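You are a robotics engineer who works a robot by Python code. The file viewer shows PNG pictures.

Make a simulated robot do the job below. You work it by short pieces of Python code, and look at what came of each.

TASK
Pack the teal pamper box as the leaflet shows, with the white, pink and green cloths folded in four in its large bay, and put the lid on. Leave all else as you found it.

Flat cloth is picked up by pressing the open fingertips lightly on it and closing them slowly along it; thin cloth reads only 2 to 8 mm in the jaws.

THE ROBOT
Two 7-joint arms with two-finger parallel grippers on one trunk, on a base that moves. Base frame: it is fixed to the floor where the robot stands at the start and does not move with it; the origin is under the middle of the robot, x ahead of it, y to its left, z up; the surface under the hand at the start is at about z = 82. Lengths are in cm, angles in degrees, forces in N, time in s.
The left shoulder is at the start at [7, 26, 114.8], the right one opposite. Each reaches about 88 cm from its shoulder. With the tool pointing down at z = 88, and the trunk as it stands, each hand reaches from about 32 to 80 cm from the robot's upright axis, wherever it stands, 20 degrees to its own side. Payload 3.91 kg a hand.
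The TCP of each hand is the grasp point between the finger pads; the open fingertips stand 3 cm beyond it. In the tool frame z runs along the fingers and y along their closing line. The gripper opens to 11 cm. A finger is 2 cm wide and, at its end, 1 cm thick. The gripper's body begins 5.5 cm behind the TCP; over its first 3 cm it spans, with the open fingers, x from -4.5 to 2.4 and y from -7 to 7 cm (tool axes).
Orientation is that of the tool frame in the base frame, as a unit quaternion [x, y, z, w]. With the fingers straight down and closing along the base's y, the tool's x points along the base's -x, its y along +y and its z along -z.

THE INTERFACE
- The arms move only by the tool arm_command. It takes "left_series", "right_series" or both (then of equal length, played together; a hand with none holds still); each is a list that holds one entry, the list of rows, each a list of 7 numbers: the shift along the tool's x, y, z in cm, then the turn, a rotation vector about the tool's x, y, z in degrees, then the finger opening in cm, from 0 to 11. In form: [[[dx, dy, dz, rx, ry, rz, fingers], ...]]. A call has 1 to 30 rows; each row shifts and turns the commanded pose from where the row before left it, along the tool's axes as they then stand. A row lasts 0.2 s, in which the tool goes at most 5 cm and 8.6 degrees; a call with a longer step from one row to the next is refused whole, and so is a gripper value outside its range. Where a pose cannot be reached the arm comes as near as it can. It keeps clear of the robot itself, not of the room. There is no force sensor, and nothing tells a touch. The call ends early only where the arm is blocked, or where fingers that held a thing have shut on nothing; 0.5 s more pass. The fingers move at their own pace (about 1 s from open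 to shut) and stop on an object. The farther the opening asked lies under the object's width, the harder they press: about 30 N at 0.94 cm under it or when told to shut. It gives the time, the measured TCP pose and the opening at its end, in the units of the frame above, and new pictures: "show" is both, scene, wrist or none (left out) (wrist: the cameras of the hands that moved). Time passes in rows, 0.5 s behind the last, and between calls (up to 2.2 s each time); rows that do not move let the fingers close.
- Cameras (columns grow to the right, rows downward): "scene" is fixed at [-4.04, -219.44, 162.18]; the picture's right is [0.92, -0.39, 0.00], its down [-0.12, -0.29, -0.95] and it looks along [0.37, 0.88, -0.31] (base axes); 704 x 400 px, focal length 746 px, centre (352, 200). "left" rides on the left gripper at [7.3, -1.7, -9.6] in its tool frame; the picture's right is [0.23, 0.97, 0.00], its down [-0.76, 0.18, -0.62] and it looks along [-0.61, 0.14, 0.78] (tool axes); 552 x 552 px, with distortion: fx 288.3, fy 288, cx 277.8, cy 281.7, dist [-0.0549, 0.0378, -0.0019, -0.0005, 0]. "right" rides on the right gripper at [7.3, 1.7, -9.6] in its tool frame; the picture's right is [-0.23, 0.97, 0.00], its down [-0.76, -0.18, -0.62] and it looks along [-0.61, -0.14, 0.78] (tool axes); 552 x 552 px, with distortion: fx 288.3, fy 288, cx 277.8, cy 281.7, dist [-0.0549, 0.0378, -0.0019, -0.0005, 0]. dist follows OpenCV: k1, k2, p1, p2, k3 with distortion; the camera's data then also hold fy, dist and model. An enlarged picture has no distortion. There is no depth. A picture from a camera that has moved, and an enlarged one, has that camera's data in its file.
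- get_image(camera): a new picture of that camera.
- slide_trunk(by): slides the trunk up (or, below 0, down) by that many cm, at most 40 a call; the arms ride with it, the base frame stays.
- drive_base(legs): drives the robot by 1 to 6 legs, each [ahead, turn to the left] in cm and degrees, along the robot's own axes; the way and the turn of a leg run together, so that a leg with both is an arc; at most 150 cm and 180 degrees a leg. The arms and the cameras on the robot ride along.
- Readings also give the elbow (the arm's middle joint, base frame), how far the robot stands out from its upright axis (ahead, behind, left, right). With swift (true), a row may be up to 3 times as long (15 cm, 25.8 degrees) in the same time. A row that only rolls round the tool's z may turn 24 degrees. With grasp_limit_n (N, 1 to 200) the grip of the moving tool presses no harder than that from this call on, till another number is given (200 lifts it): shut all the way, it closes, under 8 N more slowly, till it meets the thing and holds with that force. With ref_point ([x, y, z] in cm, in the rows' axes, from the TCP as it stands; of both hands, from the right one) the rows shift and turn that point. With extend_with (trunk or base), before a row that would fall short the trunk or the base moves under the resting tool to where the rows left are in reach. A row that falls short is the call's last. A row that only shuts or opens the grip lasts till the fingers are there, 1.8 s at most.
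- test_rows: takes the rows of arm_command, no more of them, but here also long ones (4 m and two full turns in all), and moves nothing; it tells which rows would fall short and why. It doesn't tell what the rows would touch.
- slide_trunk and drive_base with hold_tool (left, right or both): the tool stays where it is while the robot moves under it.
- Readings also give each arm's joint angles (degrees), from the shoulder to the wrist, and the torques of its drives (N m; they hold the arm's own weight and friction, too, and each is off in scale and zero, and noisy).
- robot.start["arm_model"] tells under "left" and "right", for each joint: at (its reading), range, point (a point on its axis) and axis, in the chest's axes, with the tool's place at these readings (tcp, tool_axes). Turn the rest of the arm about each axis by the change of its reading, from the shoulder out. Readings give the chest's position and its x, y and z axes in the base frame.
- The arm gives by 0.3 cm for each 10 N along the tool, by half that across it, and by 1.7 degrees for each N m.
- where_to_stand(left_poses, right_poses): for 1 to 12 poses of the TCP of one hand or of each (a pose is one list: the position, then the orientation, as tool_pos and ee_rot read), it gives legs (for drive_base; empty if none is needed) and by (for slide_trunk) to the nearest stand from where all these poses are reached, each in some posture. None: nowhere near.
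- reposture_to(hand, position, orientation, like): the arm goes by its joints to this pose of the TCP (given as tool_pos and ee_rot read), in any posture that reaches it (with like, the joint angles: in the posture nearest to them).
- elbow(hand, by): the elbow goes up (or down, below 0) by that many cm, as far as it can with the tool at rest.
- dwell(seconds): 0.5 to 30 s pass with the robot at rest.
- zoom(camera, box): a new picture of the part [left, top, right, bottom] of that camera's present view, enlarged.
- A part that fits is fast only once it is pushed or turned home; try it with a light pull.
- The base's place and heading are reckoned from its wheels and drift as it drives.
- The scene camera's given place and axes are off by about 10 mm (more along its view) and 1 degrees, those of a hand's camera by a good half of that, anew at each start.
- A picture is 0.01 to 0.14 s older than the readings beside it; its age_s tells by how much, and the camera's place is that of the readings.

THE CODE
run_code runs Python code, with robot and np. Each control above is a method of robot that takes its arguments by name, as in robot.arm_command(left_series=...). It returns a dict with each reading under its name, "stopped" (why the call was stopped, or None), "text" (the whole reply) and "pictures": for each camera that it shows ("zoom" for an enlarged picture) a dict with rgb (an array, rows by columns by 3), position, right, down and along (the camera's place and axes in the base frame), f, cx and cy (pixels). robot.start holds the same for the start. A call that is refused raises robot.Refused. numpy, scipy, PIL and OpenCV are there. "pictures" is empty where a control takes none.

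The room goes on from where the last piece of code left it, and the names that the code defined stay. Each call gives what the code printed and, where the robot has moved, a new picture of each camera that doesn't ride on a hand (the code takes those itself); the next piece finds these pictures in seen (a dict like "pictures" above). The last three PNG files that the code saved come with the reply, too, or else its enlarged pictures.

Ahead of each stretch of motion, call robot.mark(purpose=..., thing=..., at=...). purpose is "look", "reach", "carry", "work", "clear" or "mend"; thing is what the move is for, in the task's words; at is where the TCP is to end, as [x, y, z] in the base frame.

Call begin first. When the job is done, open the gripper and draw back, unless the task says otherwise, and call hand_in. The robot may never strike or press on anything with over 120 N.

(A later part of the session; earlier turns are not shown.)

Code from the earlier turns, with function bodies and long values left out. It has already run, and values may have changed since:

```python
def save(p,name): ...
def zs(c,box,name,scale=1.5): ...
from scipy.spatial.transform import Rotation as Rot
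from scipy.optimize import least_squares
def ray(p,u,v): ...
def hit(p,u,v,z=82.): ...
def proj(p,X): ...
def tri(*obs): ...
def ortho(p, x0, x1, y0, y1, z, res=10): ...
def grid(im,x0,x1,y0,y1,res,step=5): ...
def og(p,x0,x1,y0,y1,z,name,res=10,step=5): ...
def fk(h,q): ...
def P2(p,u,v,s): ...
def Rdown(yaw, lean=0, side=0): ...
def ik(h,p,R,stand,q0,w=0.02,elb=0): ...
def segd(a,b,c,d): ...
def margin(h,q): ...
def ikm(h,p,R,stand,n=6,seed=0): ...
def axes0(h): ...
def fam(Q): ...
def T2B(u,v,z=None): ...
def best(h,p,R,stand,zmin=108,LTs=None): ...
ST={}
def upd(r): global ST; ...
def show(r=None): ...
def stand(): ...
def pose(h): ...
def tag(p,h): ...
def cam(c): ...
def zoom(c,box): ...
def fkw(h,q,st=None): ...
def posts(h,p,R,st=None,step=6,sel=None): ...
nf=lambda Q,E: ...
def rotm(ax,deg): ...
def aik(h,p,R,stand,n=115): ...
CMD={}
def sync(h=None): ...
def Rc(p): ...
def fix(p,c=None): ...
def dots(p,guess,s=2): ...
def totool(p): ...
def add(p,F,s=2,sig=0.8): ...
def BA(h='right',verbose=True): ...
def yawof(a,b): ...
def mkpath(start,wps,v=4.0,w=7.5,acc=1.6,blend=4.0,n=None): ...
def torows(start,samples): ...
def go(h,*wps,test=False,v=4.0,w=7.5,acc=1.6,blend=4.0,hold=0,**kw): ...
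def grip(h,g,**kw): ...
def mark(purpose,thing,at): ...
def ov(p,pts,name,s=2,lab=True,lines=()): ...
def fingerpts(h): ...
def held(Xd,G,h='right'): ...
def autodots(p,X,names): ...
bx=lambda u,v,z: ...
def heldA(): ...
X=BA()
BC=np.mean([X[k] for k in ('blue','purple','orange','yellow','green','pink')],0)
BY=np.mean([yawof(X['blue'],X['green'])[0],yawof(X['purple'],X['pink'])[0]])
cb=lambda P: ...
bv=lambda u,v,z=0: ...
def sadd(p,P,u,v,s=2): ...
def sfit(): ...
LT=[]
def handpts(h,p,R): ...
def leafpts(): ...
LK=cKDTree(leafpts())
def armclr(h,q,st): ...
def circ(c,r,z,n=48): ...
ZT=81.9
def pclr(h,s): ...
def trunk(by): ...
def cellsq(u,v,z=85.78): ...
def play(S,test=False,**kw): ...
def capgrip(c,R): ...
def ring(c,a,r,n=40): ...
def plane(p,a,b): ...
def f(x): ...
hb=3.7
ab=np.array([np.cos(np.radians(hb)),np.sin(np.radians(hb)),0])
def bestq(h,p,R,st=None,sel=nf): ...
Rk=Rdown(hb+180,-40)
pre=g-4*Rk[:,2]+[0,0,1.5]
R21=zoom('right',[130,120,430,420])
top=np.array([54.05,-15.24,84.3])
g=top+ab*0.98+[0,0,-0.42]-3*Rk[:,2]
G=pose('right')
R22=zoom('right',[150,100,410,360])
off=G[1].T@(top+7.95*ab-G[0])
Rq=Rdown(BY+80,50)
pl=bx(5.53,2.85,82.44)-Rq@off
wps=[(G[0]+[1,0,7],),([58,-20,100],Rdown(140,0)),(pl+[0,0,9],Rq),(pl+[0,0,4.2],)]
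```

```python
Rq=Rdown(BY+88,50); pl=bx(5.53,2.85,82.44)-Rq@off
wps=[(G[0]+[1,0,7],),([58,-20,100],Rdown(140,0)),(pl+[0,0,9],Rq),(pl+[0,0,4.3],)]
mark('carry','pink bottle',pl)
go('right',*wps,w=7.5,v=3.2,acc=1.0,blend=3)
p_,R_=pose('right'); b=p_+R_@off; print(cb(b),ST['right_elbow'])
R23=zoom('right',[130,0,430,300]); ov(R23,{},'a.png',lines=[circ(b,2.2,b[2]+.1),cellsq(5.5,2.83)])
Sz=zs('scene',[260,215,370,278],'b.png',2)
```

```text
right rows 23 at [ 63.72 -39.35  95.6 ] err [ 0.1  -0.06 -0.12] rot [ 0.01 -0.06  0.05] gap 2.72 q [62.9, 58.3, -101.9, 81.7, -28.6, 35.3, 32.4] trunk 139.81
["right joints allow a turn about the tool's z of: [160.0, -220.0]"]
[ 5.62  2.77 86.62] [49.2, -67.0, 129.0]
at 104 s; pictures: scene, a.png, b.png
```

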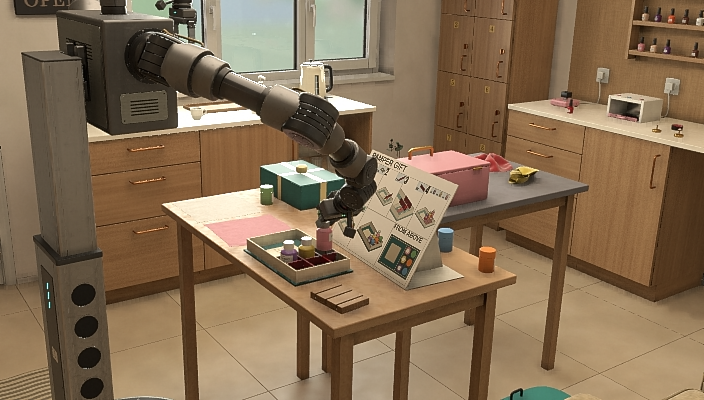

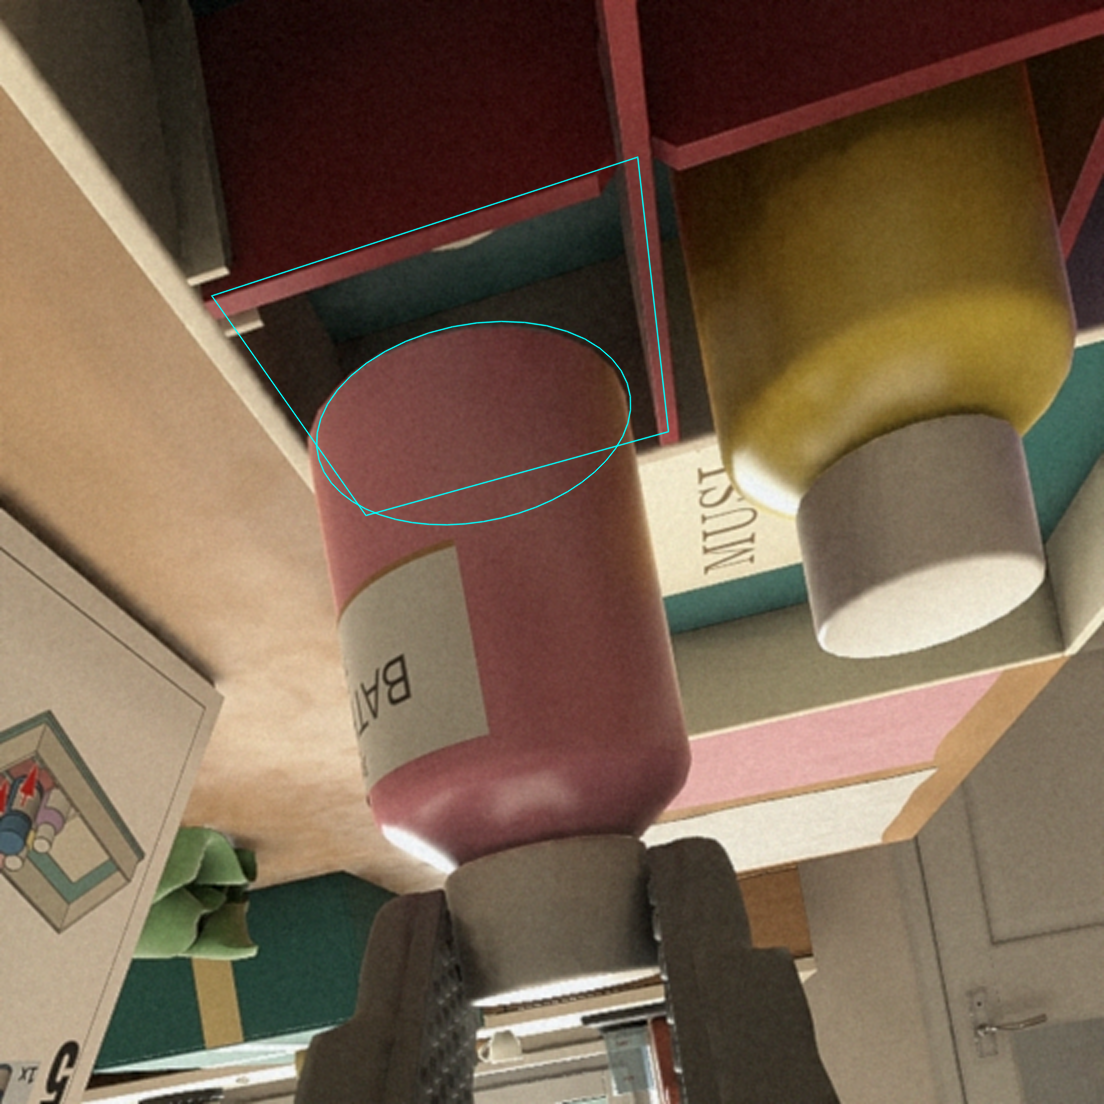

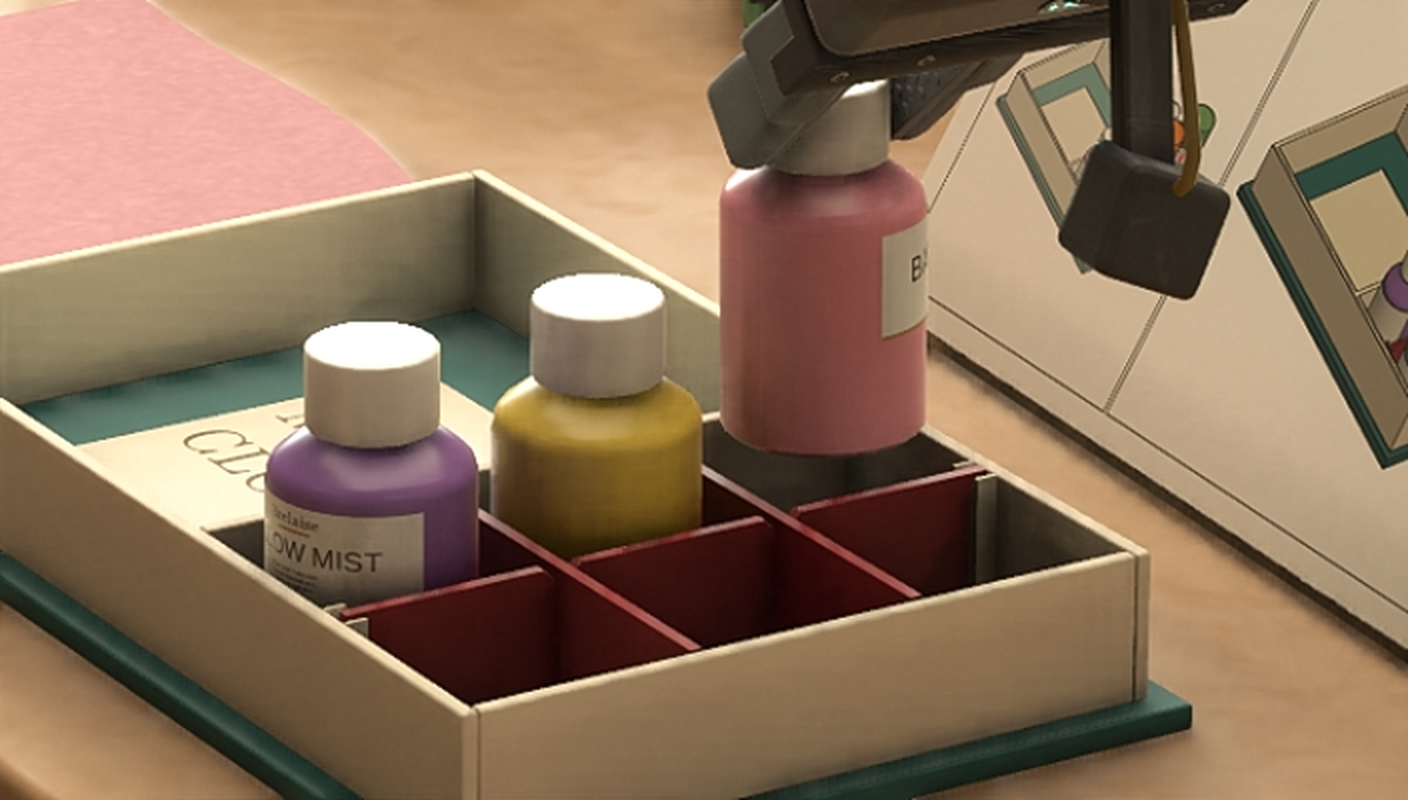

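```python
sync('right'); p=CMD['right'][0]+bv(-0.05,0.18); p[2]=pl[2]-0.03
go('right',(p+[0,0,3.5],Rq),(p,),v=1.6,blend=0.4)
mark('clear','pink bottle',p+[0,0,6])
grip('right',3.9); sync('right')
Sz=zs('scene',[260,215,370,278],'b.png',2)
JB=np.array([100.6,-39,89.3]); JO=np.array([104.5,-56,89.3])
def jarq(p,R,st):
    r=aik('right',p,R,st,50)
    if r is None: return None
    k=nf(r[0],r[1])&(r[2]>4)
    if not k.any(): return None
    Q,E,M=[a[k] for a in r]; C=np.array([armclr('right',q,st) for q in Q]); i=np.argmax(C); j=np.argmax(M); return 'clr %.1f (%.1f at best margin %d) el %s'%(C[i],C[j],M[j],E[i].round())
for (x,y,th) in [(36,-12,15),(40,-14,8),(40,-20,8),(44,-18,0),(34,-26,20)]:
  for cz in (134,142):
    st=(x,y,th,cz); print(st)
    print('   blue',jarq(JB,Rdown(100),st)); print('   orange',jarq(JO,Rdown(100),st))
    for n,c in (('bluecell',bx(-5.5,-2.83,89.8)),('orangecell',bx(0,-2.83,89.8))):
        print('   ',n,[bestq('right',c+[0,0,dz],Rdown(BY+yw),st) for yw,dz in ((45,0),(45,8))])
```

```text
right rows 4 at [ 63.58 -39.13  91.61] err [-0.05  0.06  0.22] rot [ 0.19 -0.08  0.13] gap 2.72 q [58.4, 54.3, -102.0, 74.7, -25.8, 37.5, 30.1] trunk 139.82
["right joints allow a turn about the tool's z of: [170.0, -220.0]"]
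right rows 1 at [ 63.6  -39.11  91.47] err [-0.03  0.08  0.08] rot [0.29 0.04 0.09] gap 3.93 q [58.2, 54.2, -102.0, 74.7, -25.7, 37.5, 30.0] trunk 139.8
["right joints allow a turn about the tool's z of: [170.0, -220.0]"]
(36, -12, 15, 134)
   blue clr 11.5 (11.5 at best margin 27) el [ 83. -51. 126.]
   orange clr 11.9 (11.9 at best margin 27) el [ 83. -52. 126.]
    bluecell [None, None]
    orangecell [(0, array([  71.,   69., -146.,  143.,  -31.,  -56.,   91.]), array([ 71., -65., 127.])), None]
(36, -12, 15, 142)
   blue clr 11.5 (11.5 at best margin 32) el [ 82. -48. 127.]
   orange clr 10.4 (10.0 at best margin 8) el [ 82. -47. 126.]
    bluecell [(13, array([-44.,  57., -17., 130., -43., -58.,  51.]), array([ 45., -69., 125.])), None]
    orangecell [(15, array([-28.,  55., -18., 129., -69., -55.,  71.]), array([ 50., -67., 121.])), (0, array([  71.,   69., -146.,  143.,  -31.,  -56.,   91.]), array([ 71., -65., 135.]))]
(40, -14, 8, 134)
   blue clr 11.5 (11.5 at best margin 27) el [ 85. -53. 126.]
   orange clr 12.4 (12.3 at best margin 27) el [ 84. -56. 129.]
    bluecell [None, None]
    orangecell [None, None]
(40, -14, 8, 142)
   blue clr 11.5 (11.5 at best margin 29) el [ 83. -51. 126.]
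   orange clr 12.3 (12.3 at best margin 24) el [ 84. -50. 127.]
    bluecell [None, None]
    orangecell [(11, array([ -5.,  56., -49., 131., -72., -60.,  85.]), array([ 55., -69., 119.])), None]
(40, -20, 8, 134)
   blue clr 11.5 (11.5 at best margin 26) el [ 85. -55. 123.]
   orange clr 12.5 (12.5 at best margin 25) el [ 84. -61. 128.]
    bluecell [None, None]
    orangecell [None, None]
(40, -20, 8, 142)
   blue clr 11.5 (11.5 at best margin 29) el [ 85. -52. 127.]
   orange clr 12.6 (12.5 at best margin 31) el [ 84. -56. 127.]
    bluecell [(10, array([  45.,   41., -132.,  133.,  -45.,  -71.,  114.]), array([ 73., -65., 120.])), None]
    orangecell [None, None]
(44, -18, 0, 134)
   blue clr 11.5 (11.5 at best margin 25) el [ 86. -55. 123.]
   orange clr 12.5 (12.5 at best margin 26) el [ 84. -61. 127.]
    bluecell [None, None]
    orangecell [None, None]
(44, -18, 0, 142)
   blue clr 11.5 (11.5 at best margin 29) el [ 84. -52. 126.]
   orange clr 12.6 (12.5 at best margin 29) el [ 84. -56. 127.]
    bluecell [(10, array([  37.,   47., -120.,  133.,  -49.,  -72.,  100.]), array([ 67., -70., 119.])), None]
    orangecell [None, None]
(34, -26, 20, 134)
   blue clr 11.5 (11.5 at best margin 27) el [ 86. -54. 126.]
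   orange clr 12.4 (12.4 at best margin 26) el [ 85. -61. 128.]
    bluecell [None, None]
    orangecell [None, None]
(34, -26, 20, 142)
   blue clr 11.5 (11.5 at best margin 30) el [ 84. -51. 127.]
   orange clr 12.6 (12.5 at best margin 32) el [ 83. -56. 127.]
    bluecell [(10, array([-47.,   9.,  -8., 133.,   1., -86., -27.]), array([ 28., -62., 114.])), None]
    orangecell [(13, array([  57.,   34., -133.,  131.,  -54.,  -59.,  140.]), array([ 81., -57., 122.])), None]
at 106 s; pictures: scene, b.png
```

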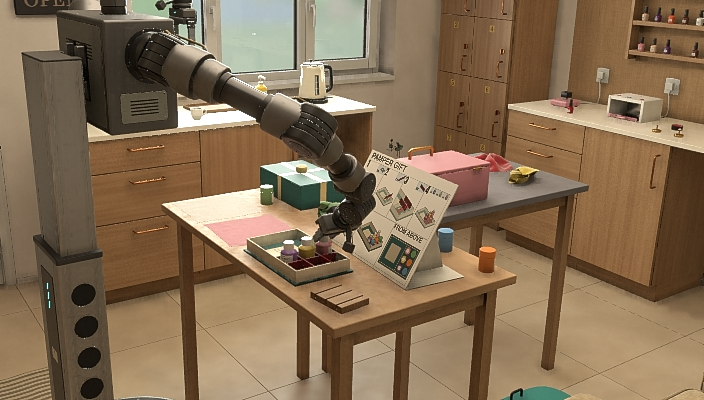

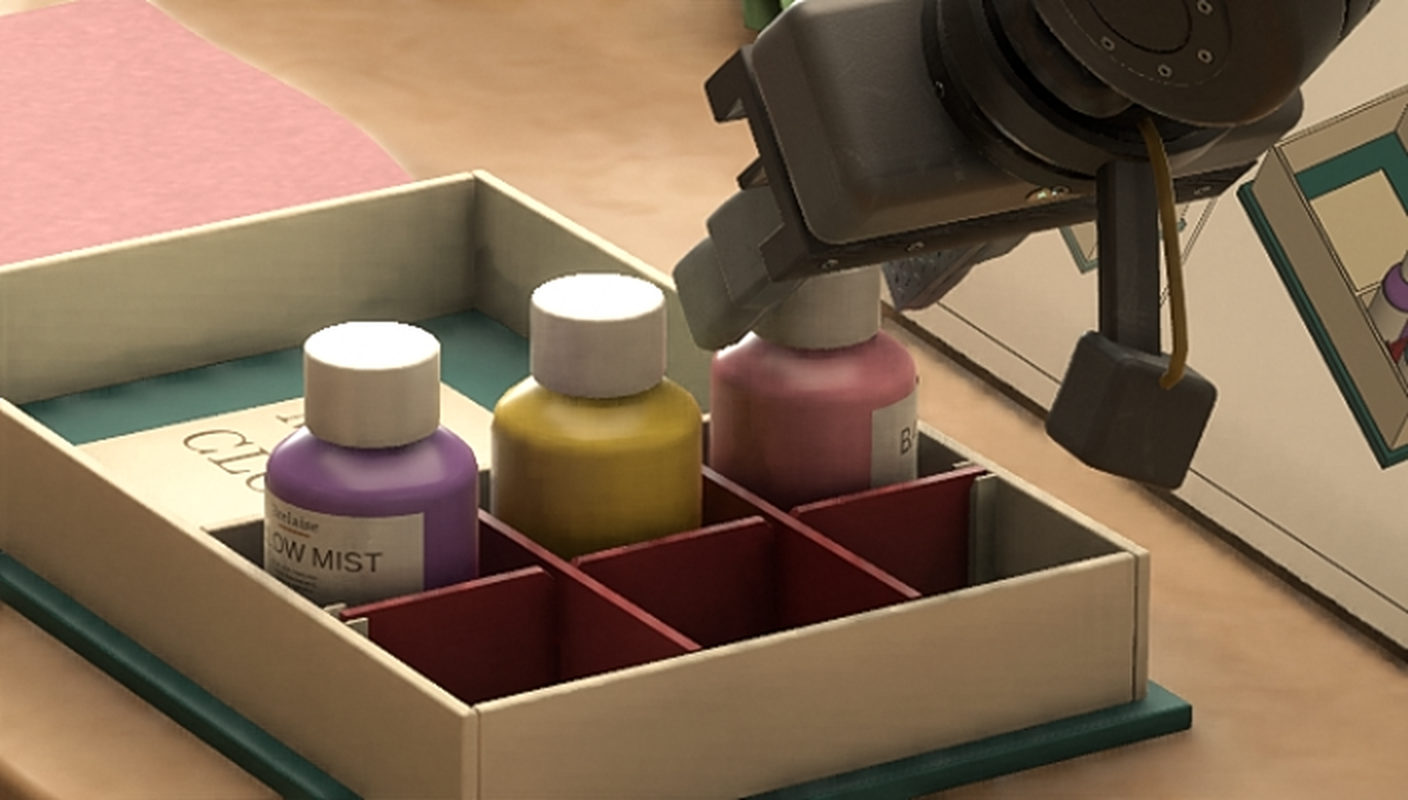

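```python
s0=stand()
for d in (16,20,24,28):
  for cz in (134,140):
    st=(s0[0]+d*np.cos(np.radians(s0[2])),s0[1]+d*np.sin(np.radians(s0[2])),s0[2],cz); print(d,cz)
    print('   blue',jarq(JB,Rdown(100),st),bestq('right',JB+[0,0,29],Rdown(100),st)); print('   orange',jarq(JO,Rdown(100),st),bestq('right',JO+[0,0,29],Rdown(100),st))
for p in [(66,-42,116),(72,-44,118),(62,-44,110),(56,-45,100),(53.85,-45.5,90)]: print(p,bestq('right',p,Rdown(100)),bestq('right',p,Rdown(58)),bestq('right',p,Rdown(148)))
```

```text
16 134
   blue clr 4.4 (3.9 at best margin 10) el [ 73. -41. 121.] None
   orange None None
16 140
   blue None (7, array([ 101.,   18., -139.,   28.,  -76.,   44.,   16.]), array([ 75., -39., 145.]))
   orange None None
20 134
   blue clr 10.7 (10.7 at best margin 24) el [ 78. -40. 124.] (9, array([ 116.,   29., -138.,   58.,  -73.,   37.,   30.]), array([ 76., -45., 147.]))
   orange None (5, array([  84.,   28.,  -14.,   17.,   57., -110., -167.]), array([ 79., -45., 133.]))
20 140
   blue clr 9.2 (4.4 at best margin 20) el [ 77. -37. 126.] (13, array([ 109.,   31., -132.,   59.,  -71.,   30.,   32.]), array([ 77., -46., 149.]))
   orange None (8, array([  75.,   28.,   -7.,   24.,   54., -107., -163.]), array([ 78., -45., 134.]))
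24 134
   blue clr 11.5 (11.4 at best margin 26) el [ 81. -47. 125.] (10, array([ 120.,   36., -134.,   73.,  -73.,   30.,   37.]), array([ 78., -49., 148.]))
   orange None None
24 140
   blue clr 11.5 (11.4 at best margin 29) el [ 80. -43. 126.] (14, array([ 114.,   38., -133.,   75.,  -68.,   25.,   40.]), array([ 79., -49., 151.]))
   orange None (7, array([ 105.,   39., -139.,   36.,  -76.,   39.,    1.]), array([ 80., -50., 146.]))
28 134
   blue clr 11.5 (11.5 at best margin 27) el [ 82. -51. 125.] (9, array([ 126.,   41., -137.,   87.,  -70.,   27.,   45.]), array([ 80., -51., 150.]))
   orange clr 11.8 (11.8 at best margin 25) el [ 83. -51. 126.] (4, array([ 121.,   47., -141.,   55.,  -79.,   33.,    7.]), array([ 80., -54., 146.]))
28 140
   blue clr 11.5 (11.5 at best margin 31) el [ 82. -49. 125.] (14, array([ 117.,   44., -131.,   87.,  -69.,   20.,   45.]), array([ 81., -52., 151.]))
   orange clr 10.9 (10.7 at best margin 14) el [ 83. -48. 127.] (9, array([ 114.,   50., -137.,   58.,  -74.,   28.,   11.]), array([ 80., -55., 148.]))
(66, -42, 116) (15, array([ 119.,   45., -132.,  109.,  -65.,   12.,   64.]), array([ 54., -60., 152.])) (16, array([ 117.,   47., -128.,  108.,  -67.,   12.,  106.]), array([ 54., -61., 151.])) (16, array([ 118.,   46., -131.,  109.,  -66.,   12.,   16.]), array([ 54., -60., 151.]))
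(72, -44, 118) (14, array([ 116.,   44., -128.,   92.,  -70.,   18.,   51.]), array([ 54., -59., 151.])) (13, array([ 119.,   43., -133.,   93.,  -66.,   20.,   94.]), array([ 54., -59., 152.])) (12, array([ 116.,   44., -127.,   92.,  -71.,   18.,    2.]), array([ 55., -59., 151.]))
(62, -44, 110) (16, array([ 107.,   53., -124.,  115.,  -67.,    1.,   65.]), array([ 53., -64., 146.])) (12, array([ 114.,   50., -135.,  116.,  -60.,    2.,  108.]), array([ 53., -63., 148.])) (12, array([ 114.,   50., -135.,  116.,  -60.,    2.,   18.]), array([ 53., -63., 148.]))
(56, -45, 100) (22, array([  89.,   56., -121.,  119.,  -62.,  -15.,   65.]), array([ 53., -65., 138.])) (21, array([  92.,   55., -125.,  120.,  -59.,  -15.,  107.]), array([ 53., -65., 139.])) (21, array([  92.,   55., -125.,  120.,  -59.,  -15.,   17.]), array([ 53., -65., 139.]))
(53.85, -45.5, 90) (27, array([  65.,   55., -108.,  109.,  -56.,  -25.,   54.]), array([ 51., -65., 129.])) (30, array([  69.,   54., -115.,  109.,  -53.,  -24.,   97.]), array([ 51., -65., 130.])) (30, array([  71.,   54., -117.,  109.,  -52.,  -24.,    7.]), array([ 52., -65., 130.]))
at 106 s; pictures: none, as the robot has not moved
```

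```python
p=CMD['right'][0]
wps=[(p+[0,-0.5,5],),([68,-42,108],Rdown(102,15),6.5),([76.5,-45,116],Rdown(102,0),6.5)]
print(pclr('right',mkpath(CMD['right'],wps))); go('right',*wps,test=True)
mark('reach','blue jar',JB)
go('right',*wps); print(ST['right_elbow'])
R24=cam('right'); save(R24,'a.png')
```

```text
8.652114942435942
12 every row is in reach
right rows 12 at [ 76.57 -45.01 115.99] err [ 0.07 -0.01 -0.01] rot [-0.25  0.06 -0.07] gap 6.51 q [108.6, 40.7, -123.3, 76.2, -73.1, 18.5, 37.6] trunk 139.78
["right joints allow a turn about the tool's z of: [140.0, -220.0]"]
[56.4, -56.8, 147.9]
at 109 s; pictures: scene, a.png
```

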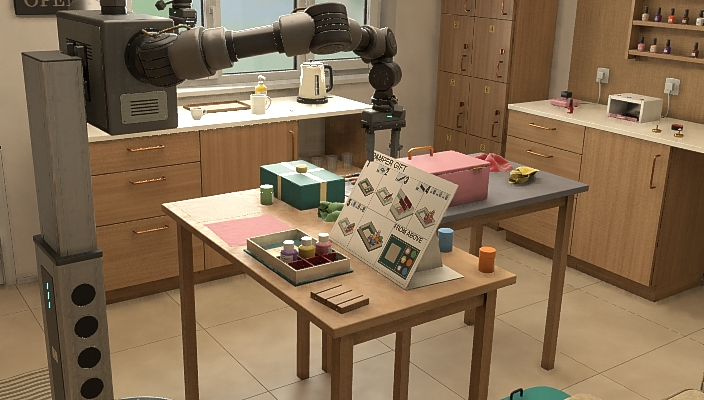

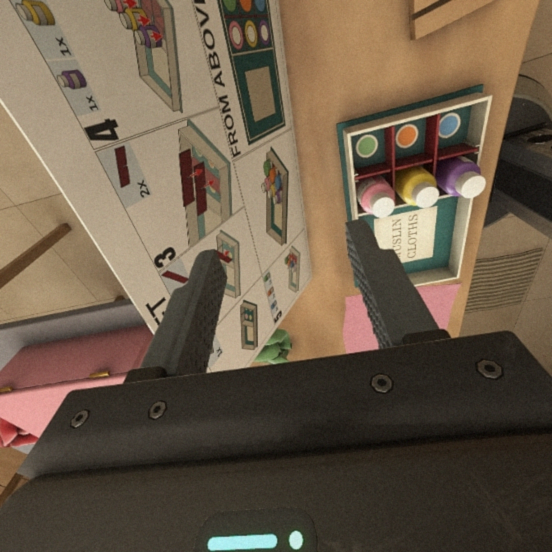

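```python
print([hit(fix(R24),u,v,108.5) for u,v in ((2,101),(147,326))],LT)
r=upd(robot.drive_base(legs=[[24,0]])); sync(); show()
R25=cam('right'); ov(R25,fingerpts('right'),'a.png',lines=[np.linspace(LT[0],LT[1],30),circ(JB,2.2,87.9),circ(JO,2.2,87.9)])
```

```text
[array([ 90.69, -51.38, 108.5 ]), array([ 88.4 , -34.77, 108.5 ])] [array([ 85.42, -17.71, 108.5 ]), array([ 92.21, -58.78, 108.42])]
t 111.0; stopped None; left_tool_pos [61.96, 39.89, 136.42]; left_finger_gap 11.0; left_joint angles [-18.5, 138.0, 24.1, 112.3, -67.5, 39.9, 138.9]; right_tool_pos [100.34, -38.03, 115.85]; right_finger_gap 6.51; right_joint angles [108.6, 40.5, -123.4, 76.1, -73.3, 18.5, 37.6]; right_elbow [80.1, -50.0, 147.9]; robot x, y, heading [31.85, -13.07, 15.7]; chest position [32.27, -12.83, 139.77];
at 111 s; pictures: scene, a.png
```

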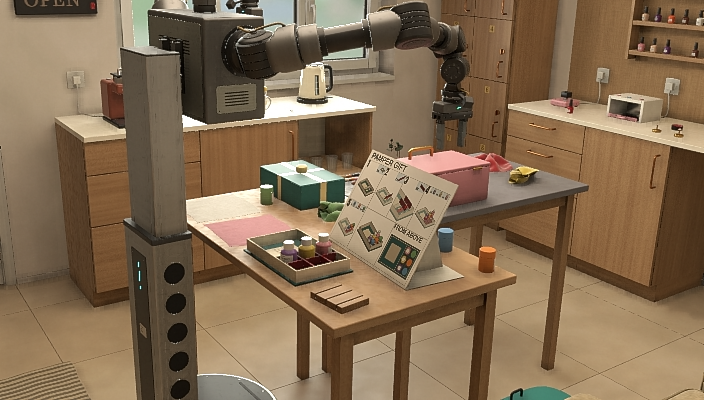

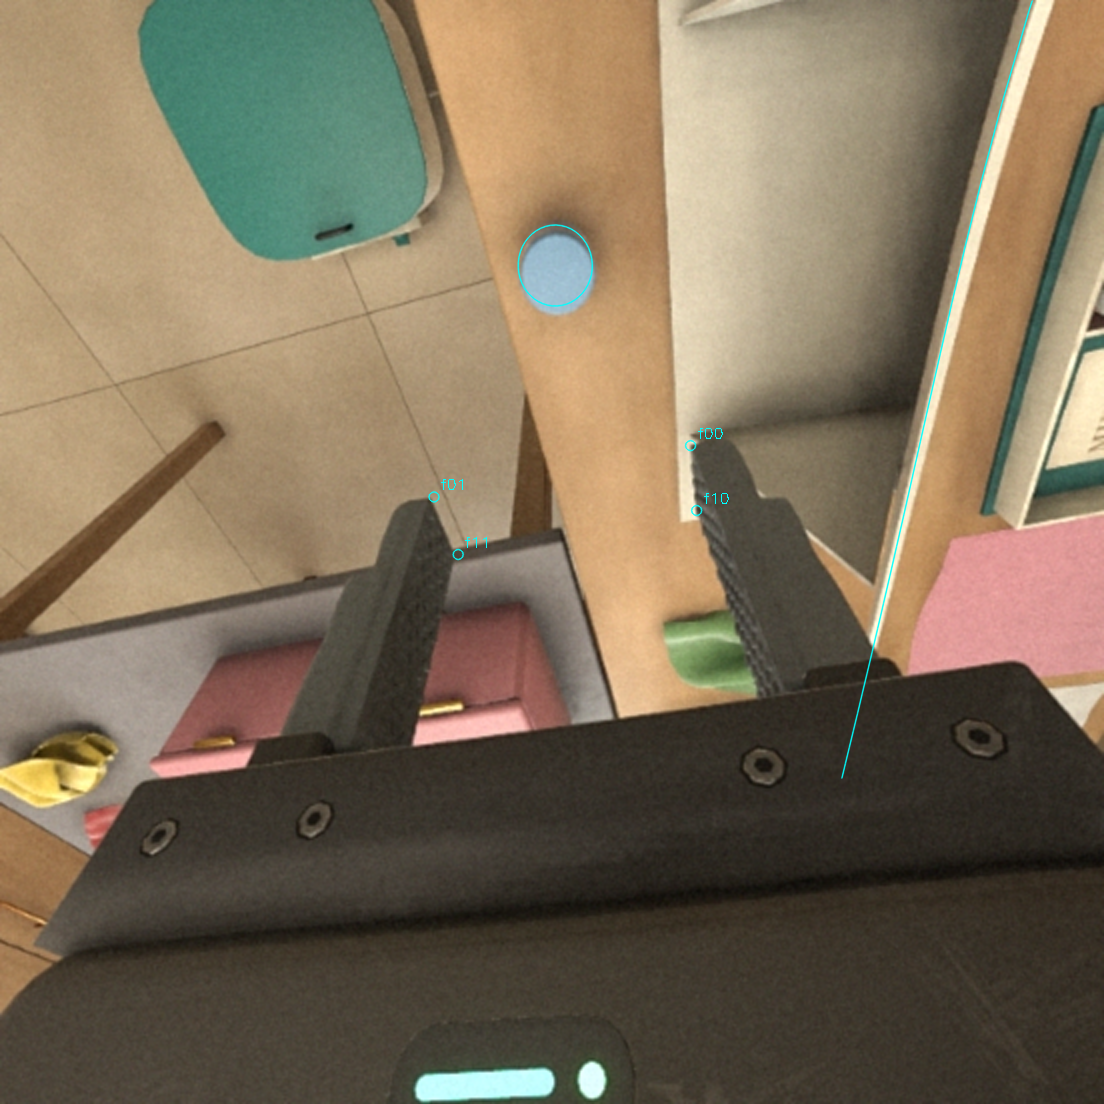

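```python
R25a=zoom('right',[245,100,315,170]); 
jb=hit(*P2(fix(R25),558,275,2),87.9); print(jb)
go('right',([jb[0],jb[1],98],Rdown(102),6.5),(np.r_[jb[:2],89.3],),test=True)
go('right',([jb[0],jb[1],98],Rdown(102),6.5))
print('arm clr',armclr('right',np.array(ST['right_joint angles']),stand()),ST['right_elbow'])
R26=zoom('right',[190,110,370,290]); ov(R26,fingerpts('right'),'a.png',lines=[circ(jb,2.2,87.9),circ(jb,2.2,ZT)])
ov(R25a,{},'c.png',lines=[circ(jb,2.2,87.9),circ(jb,2.2,ZT)])
Sz=zs('scene',[330,60,550,270],'b.png',2)
```

```text
[100.41 -38.54  87.9 ]
9 every row is in reach
right rows 7 at [100.22 -38.57  98.12] err [-0.19 -0.03  0.12] rot [-0.02  0.16  0.09] gap 6.51 q [87.5, 37.1, -124.5, 64.7, -56.1, 12.8, 35.5] trunk 139.87
["right joints allow a turn about the tool's z of: [150.0, -220.0]"]
arm clr 14.2535165358616 [81.7, -47.6, 136.7]
at 113 s; pictures: scene, a.png, c.png, b.png
```

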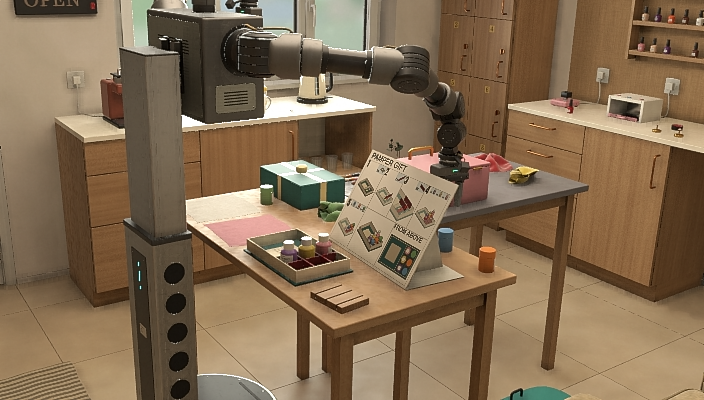

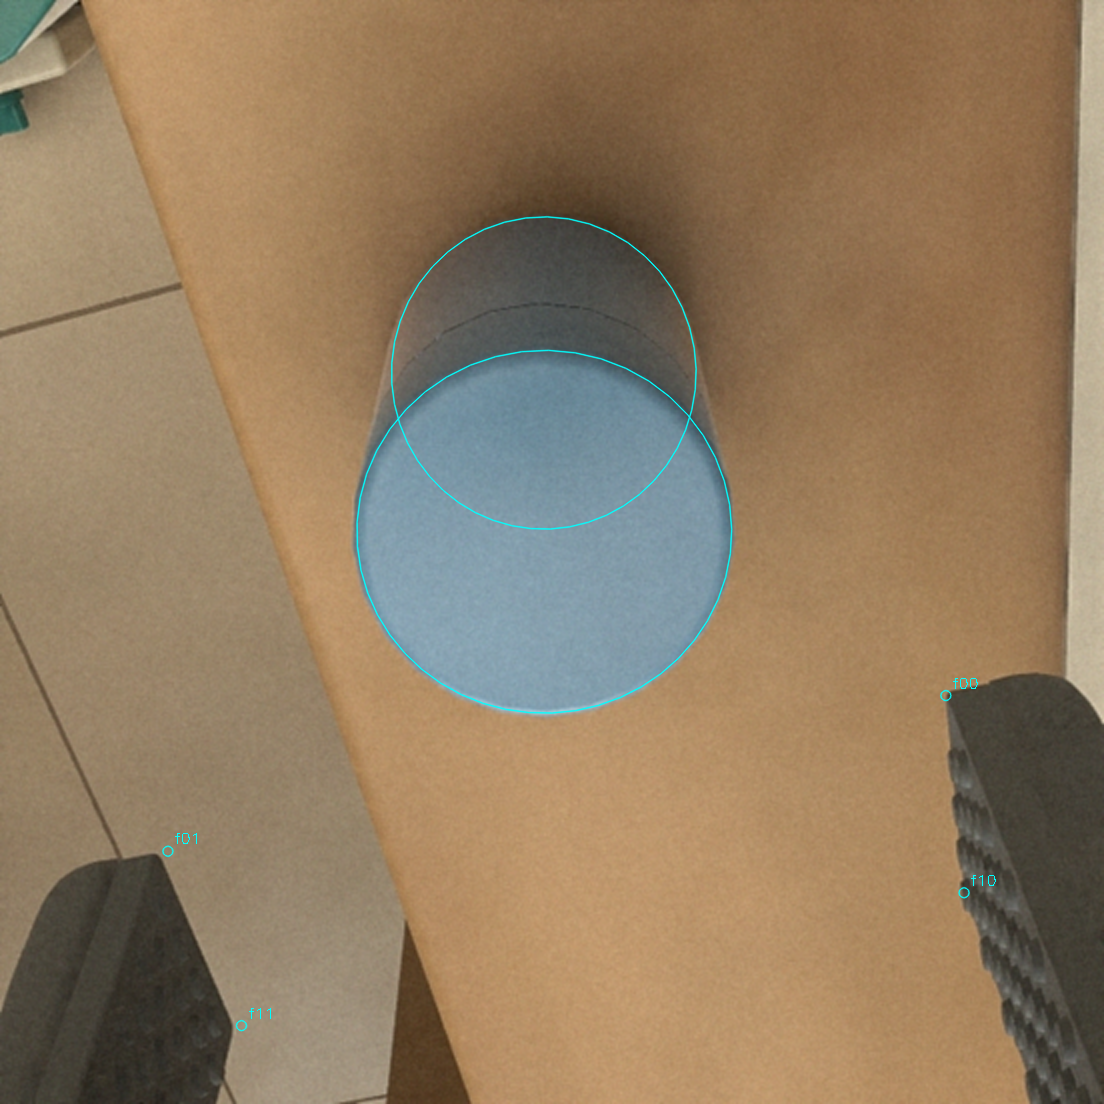

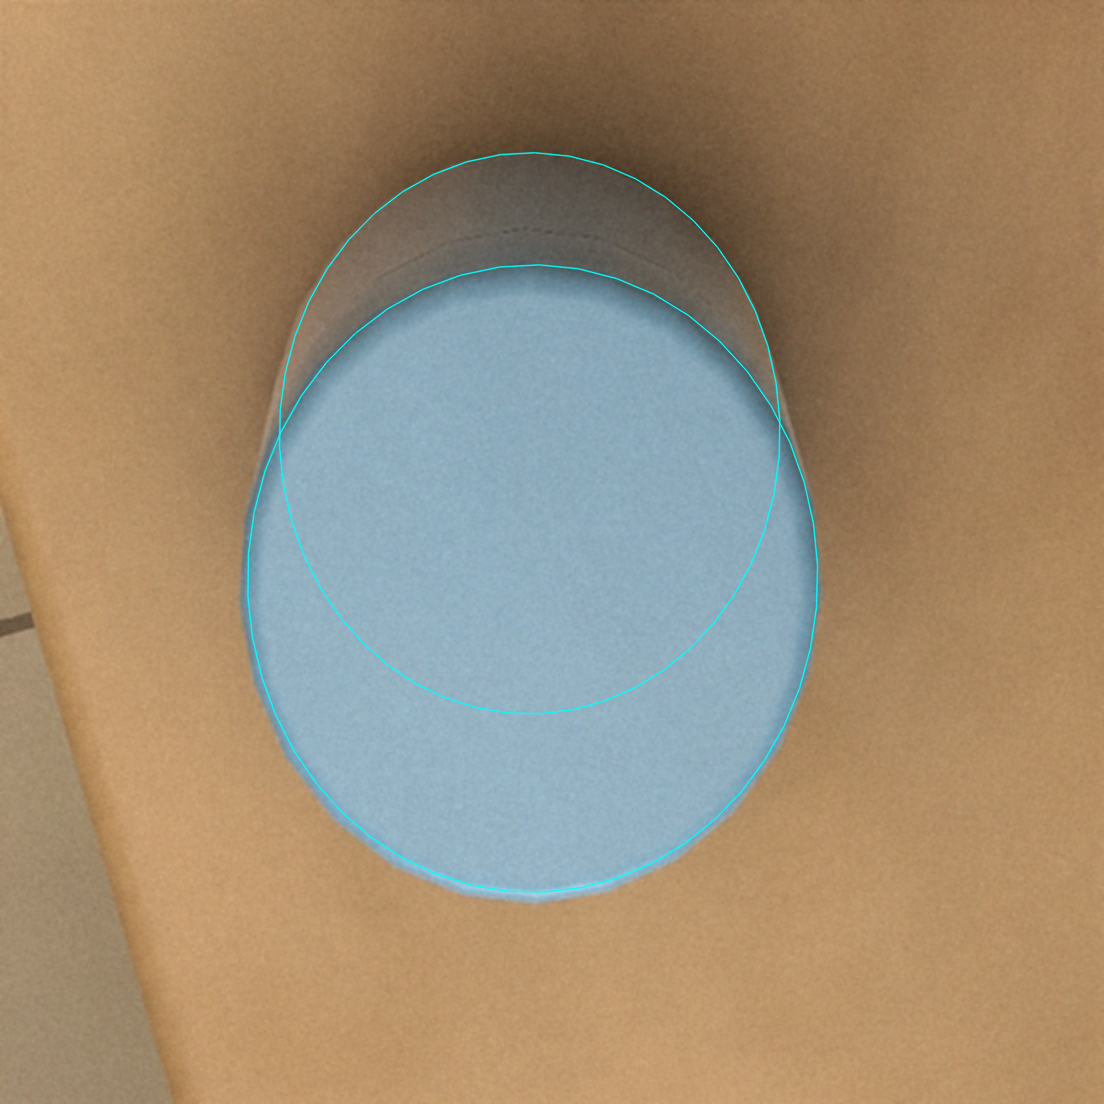

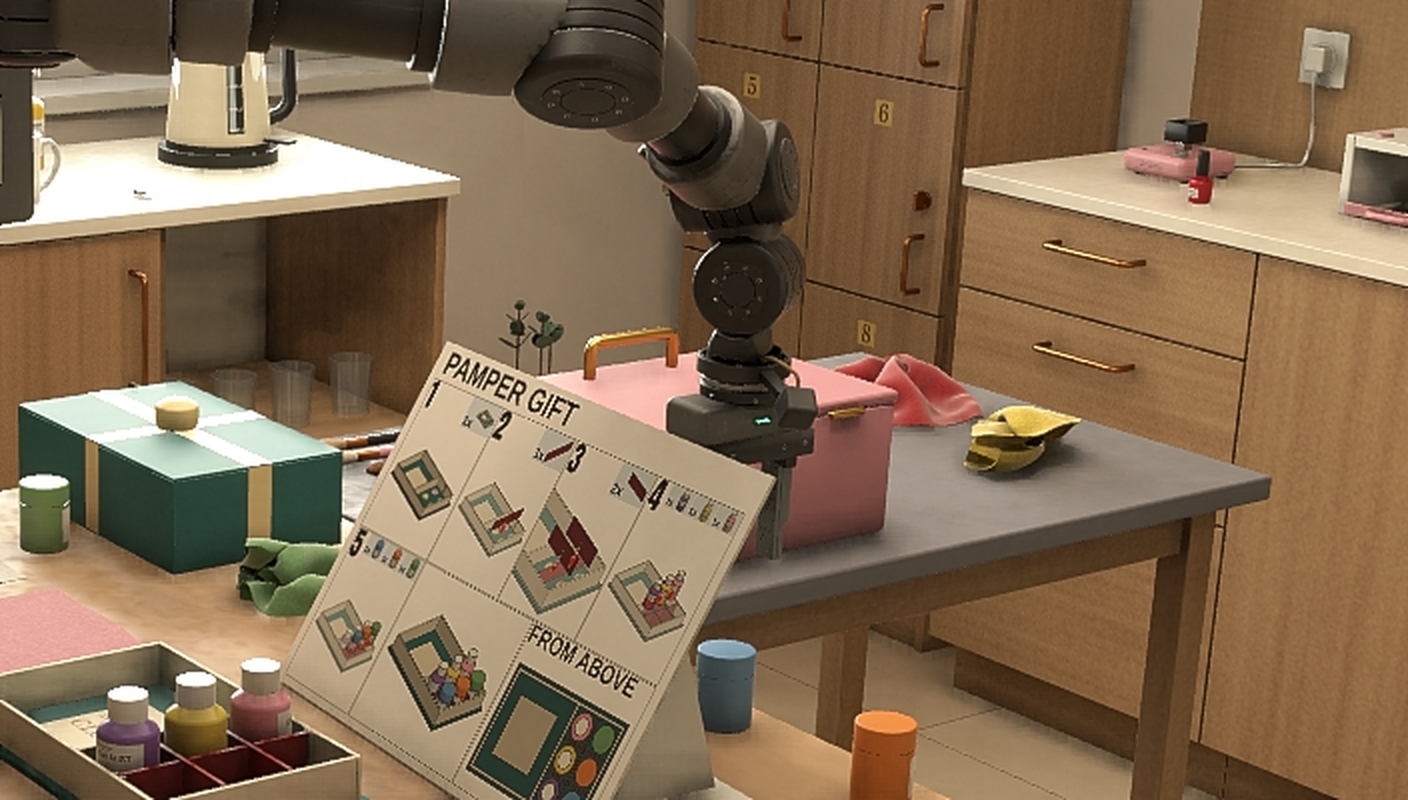

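```python
sync('right'); g=np.array([jb[0]+0.02,jb[1]+0.04,88.7])
go('right',(g,Rdown(102),6.0),v=3,acc=1.2)
print('arm clr',armclr('right',np.array(ST['right_joint angles']),stand()),ST['right_elbow'])
mark('work','blue jar',g)
grip('right',0,grasp_limit_n=25); G=pose('right'); sync('right')
off=G[1].T@(np.array([g[0],g[1],ZT])-G[0]); off[1]=0; print(off)
R27=zoom('right',[150,100,410,360]); ov(R27,fingerpts('right'),'a.png',lines=[circ(g,2.22,87.95),circ(g,2.2,ZT)])
go('right',(g+[0,0,29],),test=True)
```

```text
right rows 6 at [100.43 -38.5   88.7 ] err [-0. -0.  0.] rot [ 0.27 -0.22  0.09] gap 6.11 q [74.7, 30.3, -124.8, 47.8, -47.8, 16.0, 31.4] trunk 139.87
["right joints allow a turn about the tool's z of: [360.0, -220.0]"]
arm clr 11.046507906215826 [81.29, -43.7, 129.2]
right rows 1 at [100.45 -38.48  88.76] err [0.02 0.02 0.06] rot [ 0.27 -0.22  0.09] gap 4.39 q [74.7, 30.2, -124.7, 47.6, -47.9, 16.0, 31.4] trunk 139.87
["right joints allow a turn about the tool's z of: [360.0, -220.0]"]
[0.04 0.   6.86]
10 every row is in reach
at 115 s; pictures: scene, a.png
```

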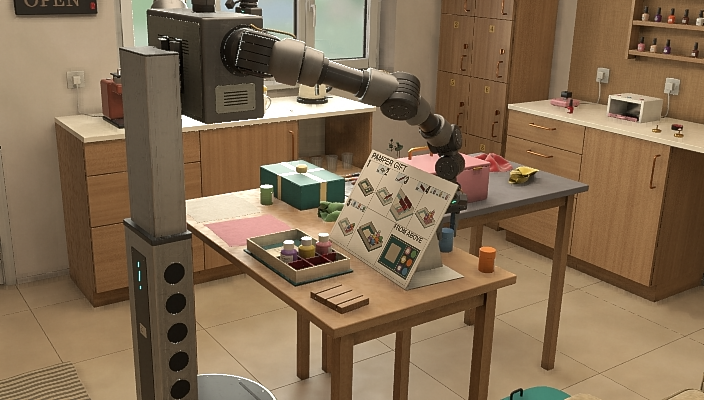

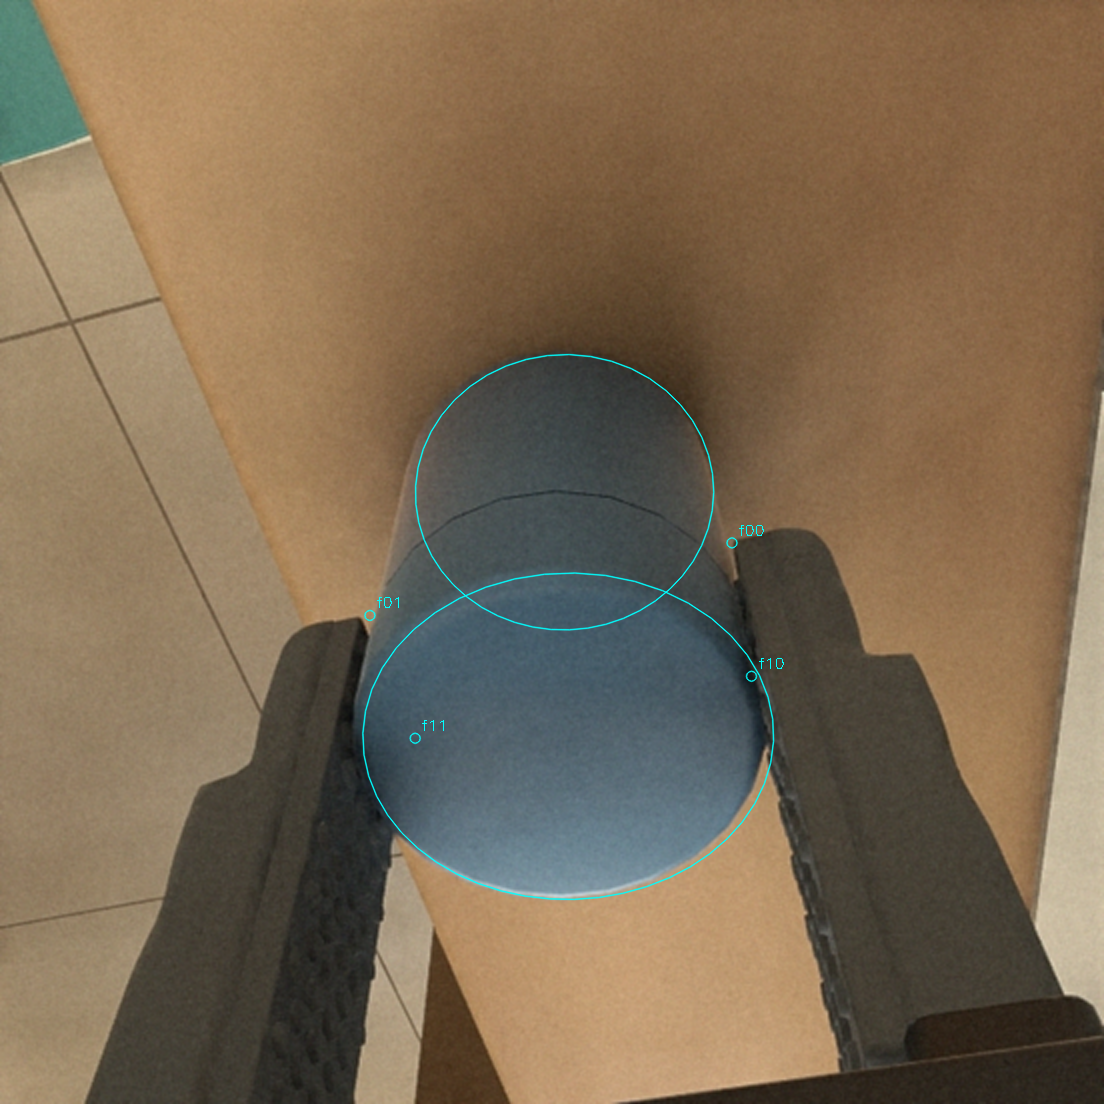

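```python
mark('carry','blue jar',bx(-5.5,-2.83,89.3))
go('right',(g+[0,0,29.3],),v=3.5,acc=1.2)
s1=stand()
for d in (16,19,22):
    st=(s1[0]-d*np.cos(np.radians(s1[2])),s1[1]-d*np.sin(np.radians(s1[2])),s1[2],s1[3])
    print(d,[bestq('right',bx(-5.5,-2.83,z),Rdown(BY+45),st) for z in (89.3,99)])
assert ST['right_finger_gap']>4
r=upd(robot.drive_base(legs=[[-20,0]])); sync(); show()
R28=cam('right'); ov(R28,X,'a.png')
```

```text
right rows 12 at [100.46 -38.5  117.97] err [ 0.03 -0.   -0.03] rot [0.07 0.09 0.  ] gap 4.39 q [110.2, 41.0, -122.2, 75.1, -75.4, 19.4, 35.8] trunk 139.79
["right joints allow a turn about the tool's z of: [140.0, -210.0]"]
16 [(23, array([  59.,   61., -111.,  120.,  -52.,  -36.,   97.]), array([ 55., -66., 128.])), (8, array([  84.,   63., -126.,  136.,  -61.,  -30.,  113.]), array([ 58., -67., 136.]))]
19 [(27, array([  62.,   59., -111.,  116.,  -53.,  -32.,   97.]), array([ 54., -66., 129.])), None]
22 [(31, array([  66.,   56., -114.,  112.,  -52.,  -28.,   97.]), array([ 53., -65., 129.])), (14, array([  76.,   62., -108.,  126.,  -69.,  -22.,  109.]), array([ 52., -67., 134.]))]
t 120.6; stopped None; left_tool_pos [42.96, 34.69, 136.52]; left_finger_gap 11.0; left_joint angles [-18.5, 138.0, 24.1, 112.3, -67.5, 39.9, 139.0]; right_tool_pos [81.92, -43.46, 117.99]; right_finger_gap 4.39; right_joint angles [110.2, 41.1, -122.1, 75.2, -75.4, 19.3, 35.9]; right_elbow [61.3, -55.4, 148.7]; robot x, y, heading [13.4, -18.12, 15.5]; chest position [13.44, -18.11, 139.79];
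at 121 s; pictures: scene, a.png
```

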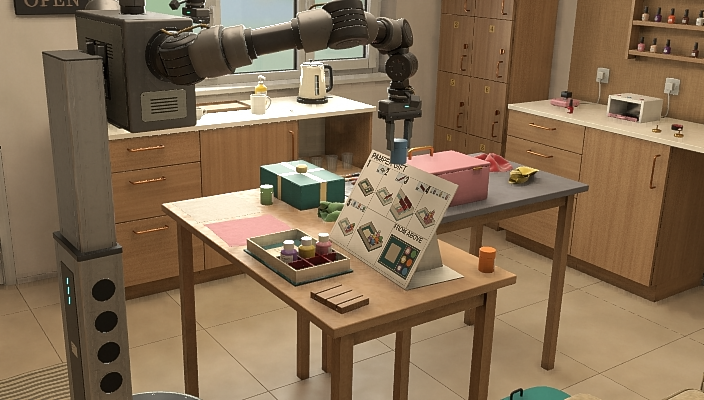

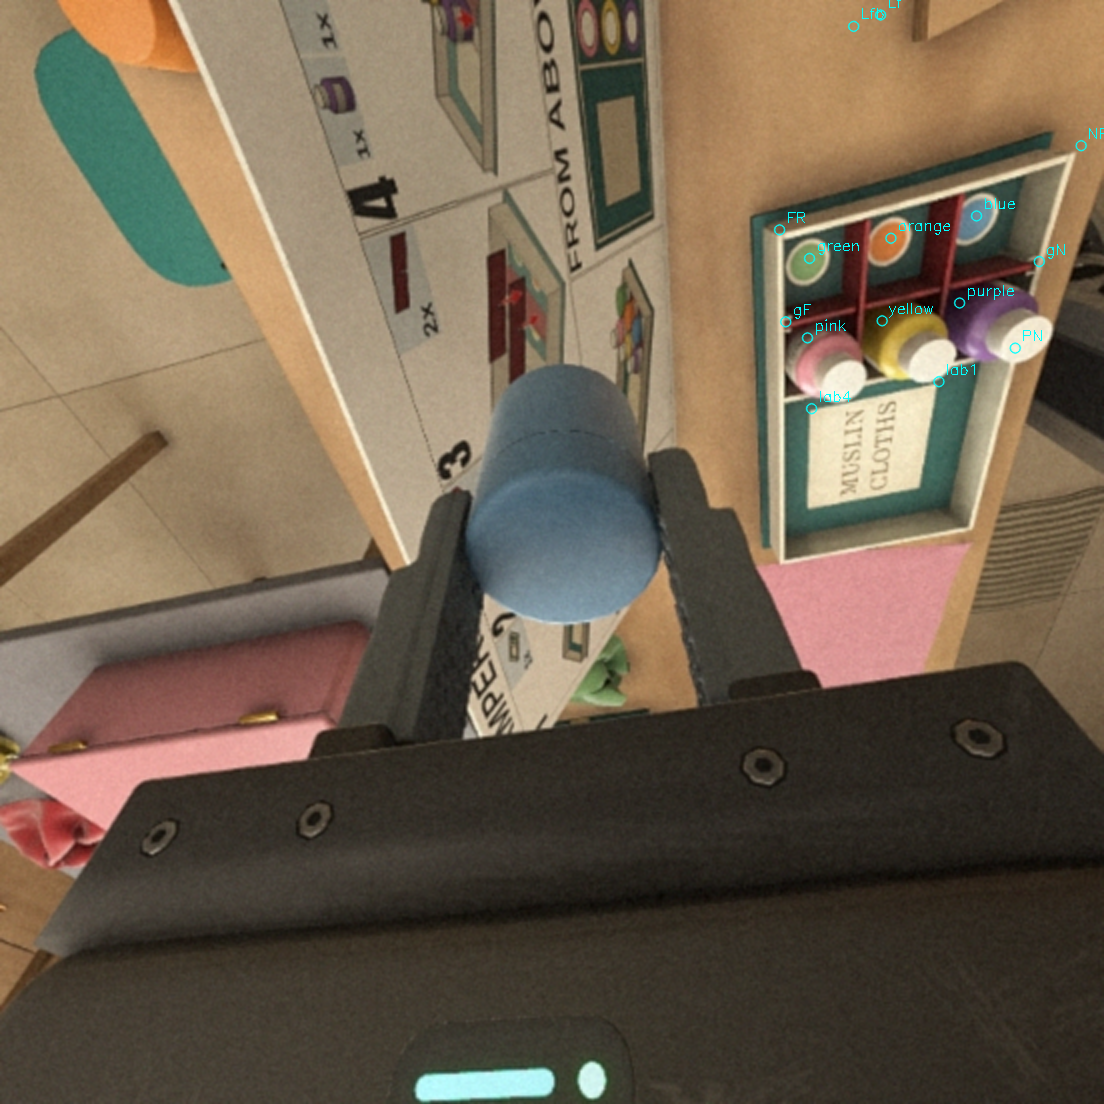

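```python
BM={'blue':(-5.48,-2.83,82.44),'orange':(0,-2.83,82.44),'green':(5.48,-2.83,82.44),'NR':(-8.48,-5.89,85.75),'FR':(8.48,-5.89,85.75),'FL':(8.48,22.16,85.75),'NL':(-8.48,22.16,85.75),'lab1':(-5.0,8.8,82.44),'lab4':(5.0,8.82,82.44),'lab3':(5.0,18.9,82.44),'lab2':(-5.0,18.87,82.44)}
def boxfit(*obs,upd_=True):
    global BC,BY
    def f(x):
        Rz=Rot.from_euler('z',x[2],degrees=True); r=[]
        for p,F,s in obs:
            q=fix(p)
            for k,(u,v) in F.items():
                m=BM[k]; P=np.array([x[0],x[1],m[2]])+Rz.apply([m[0],m[1],0]); r.extend((proj(q,P)[0]+.5)*s-.5-(u,v))
        return r
    s=least_squares(f,[BC[0],BC[1],BY]); print('box',s.x,'moved',s.x-[BC[0],BC[1],BY],'res',s.fun.round(1))
    if upd_: BC=np.array([s.x[0],s.x[1],82.44]); BY=s.x[2]
bmp=lambda:{k:bx(*m) for k,m in BM.items()}
R28a=zoom('right',[340,55,552,290]); print(ov(R28a,bmp(),'a.png'))
```

```text
{'blue': (764.1, 247.5), 'orange': (563.4, 298.3), 'green': (371.1, 347.0), 'NR': (993.2, 97.5), 'FR': (301.7, 279.2), 'FL': (300.5, 1060.3), 'NL': (759.6, 980.0), 'lab1': (676.9, 634.0), 'lab4': (374.2, 699.3), 'lab3': (365.4, 931.5), 'lab2': (632.2, 880.6)}
at 121 s; pictures: a.png
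```

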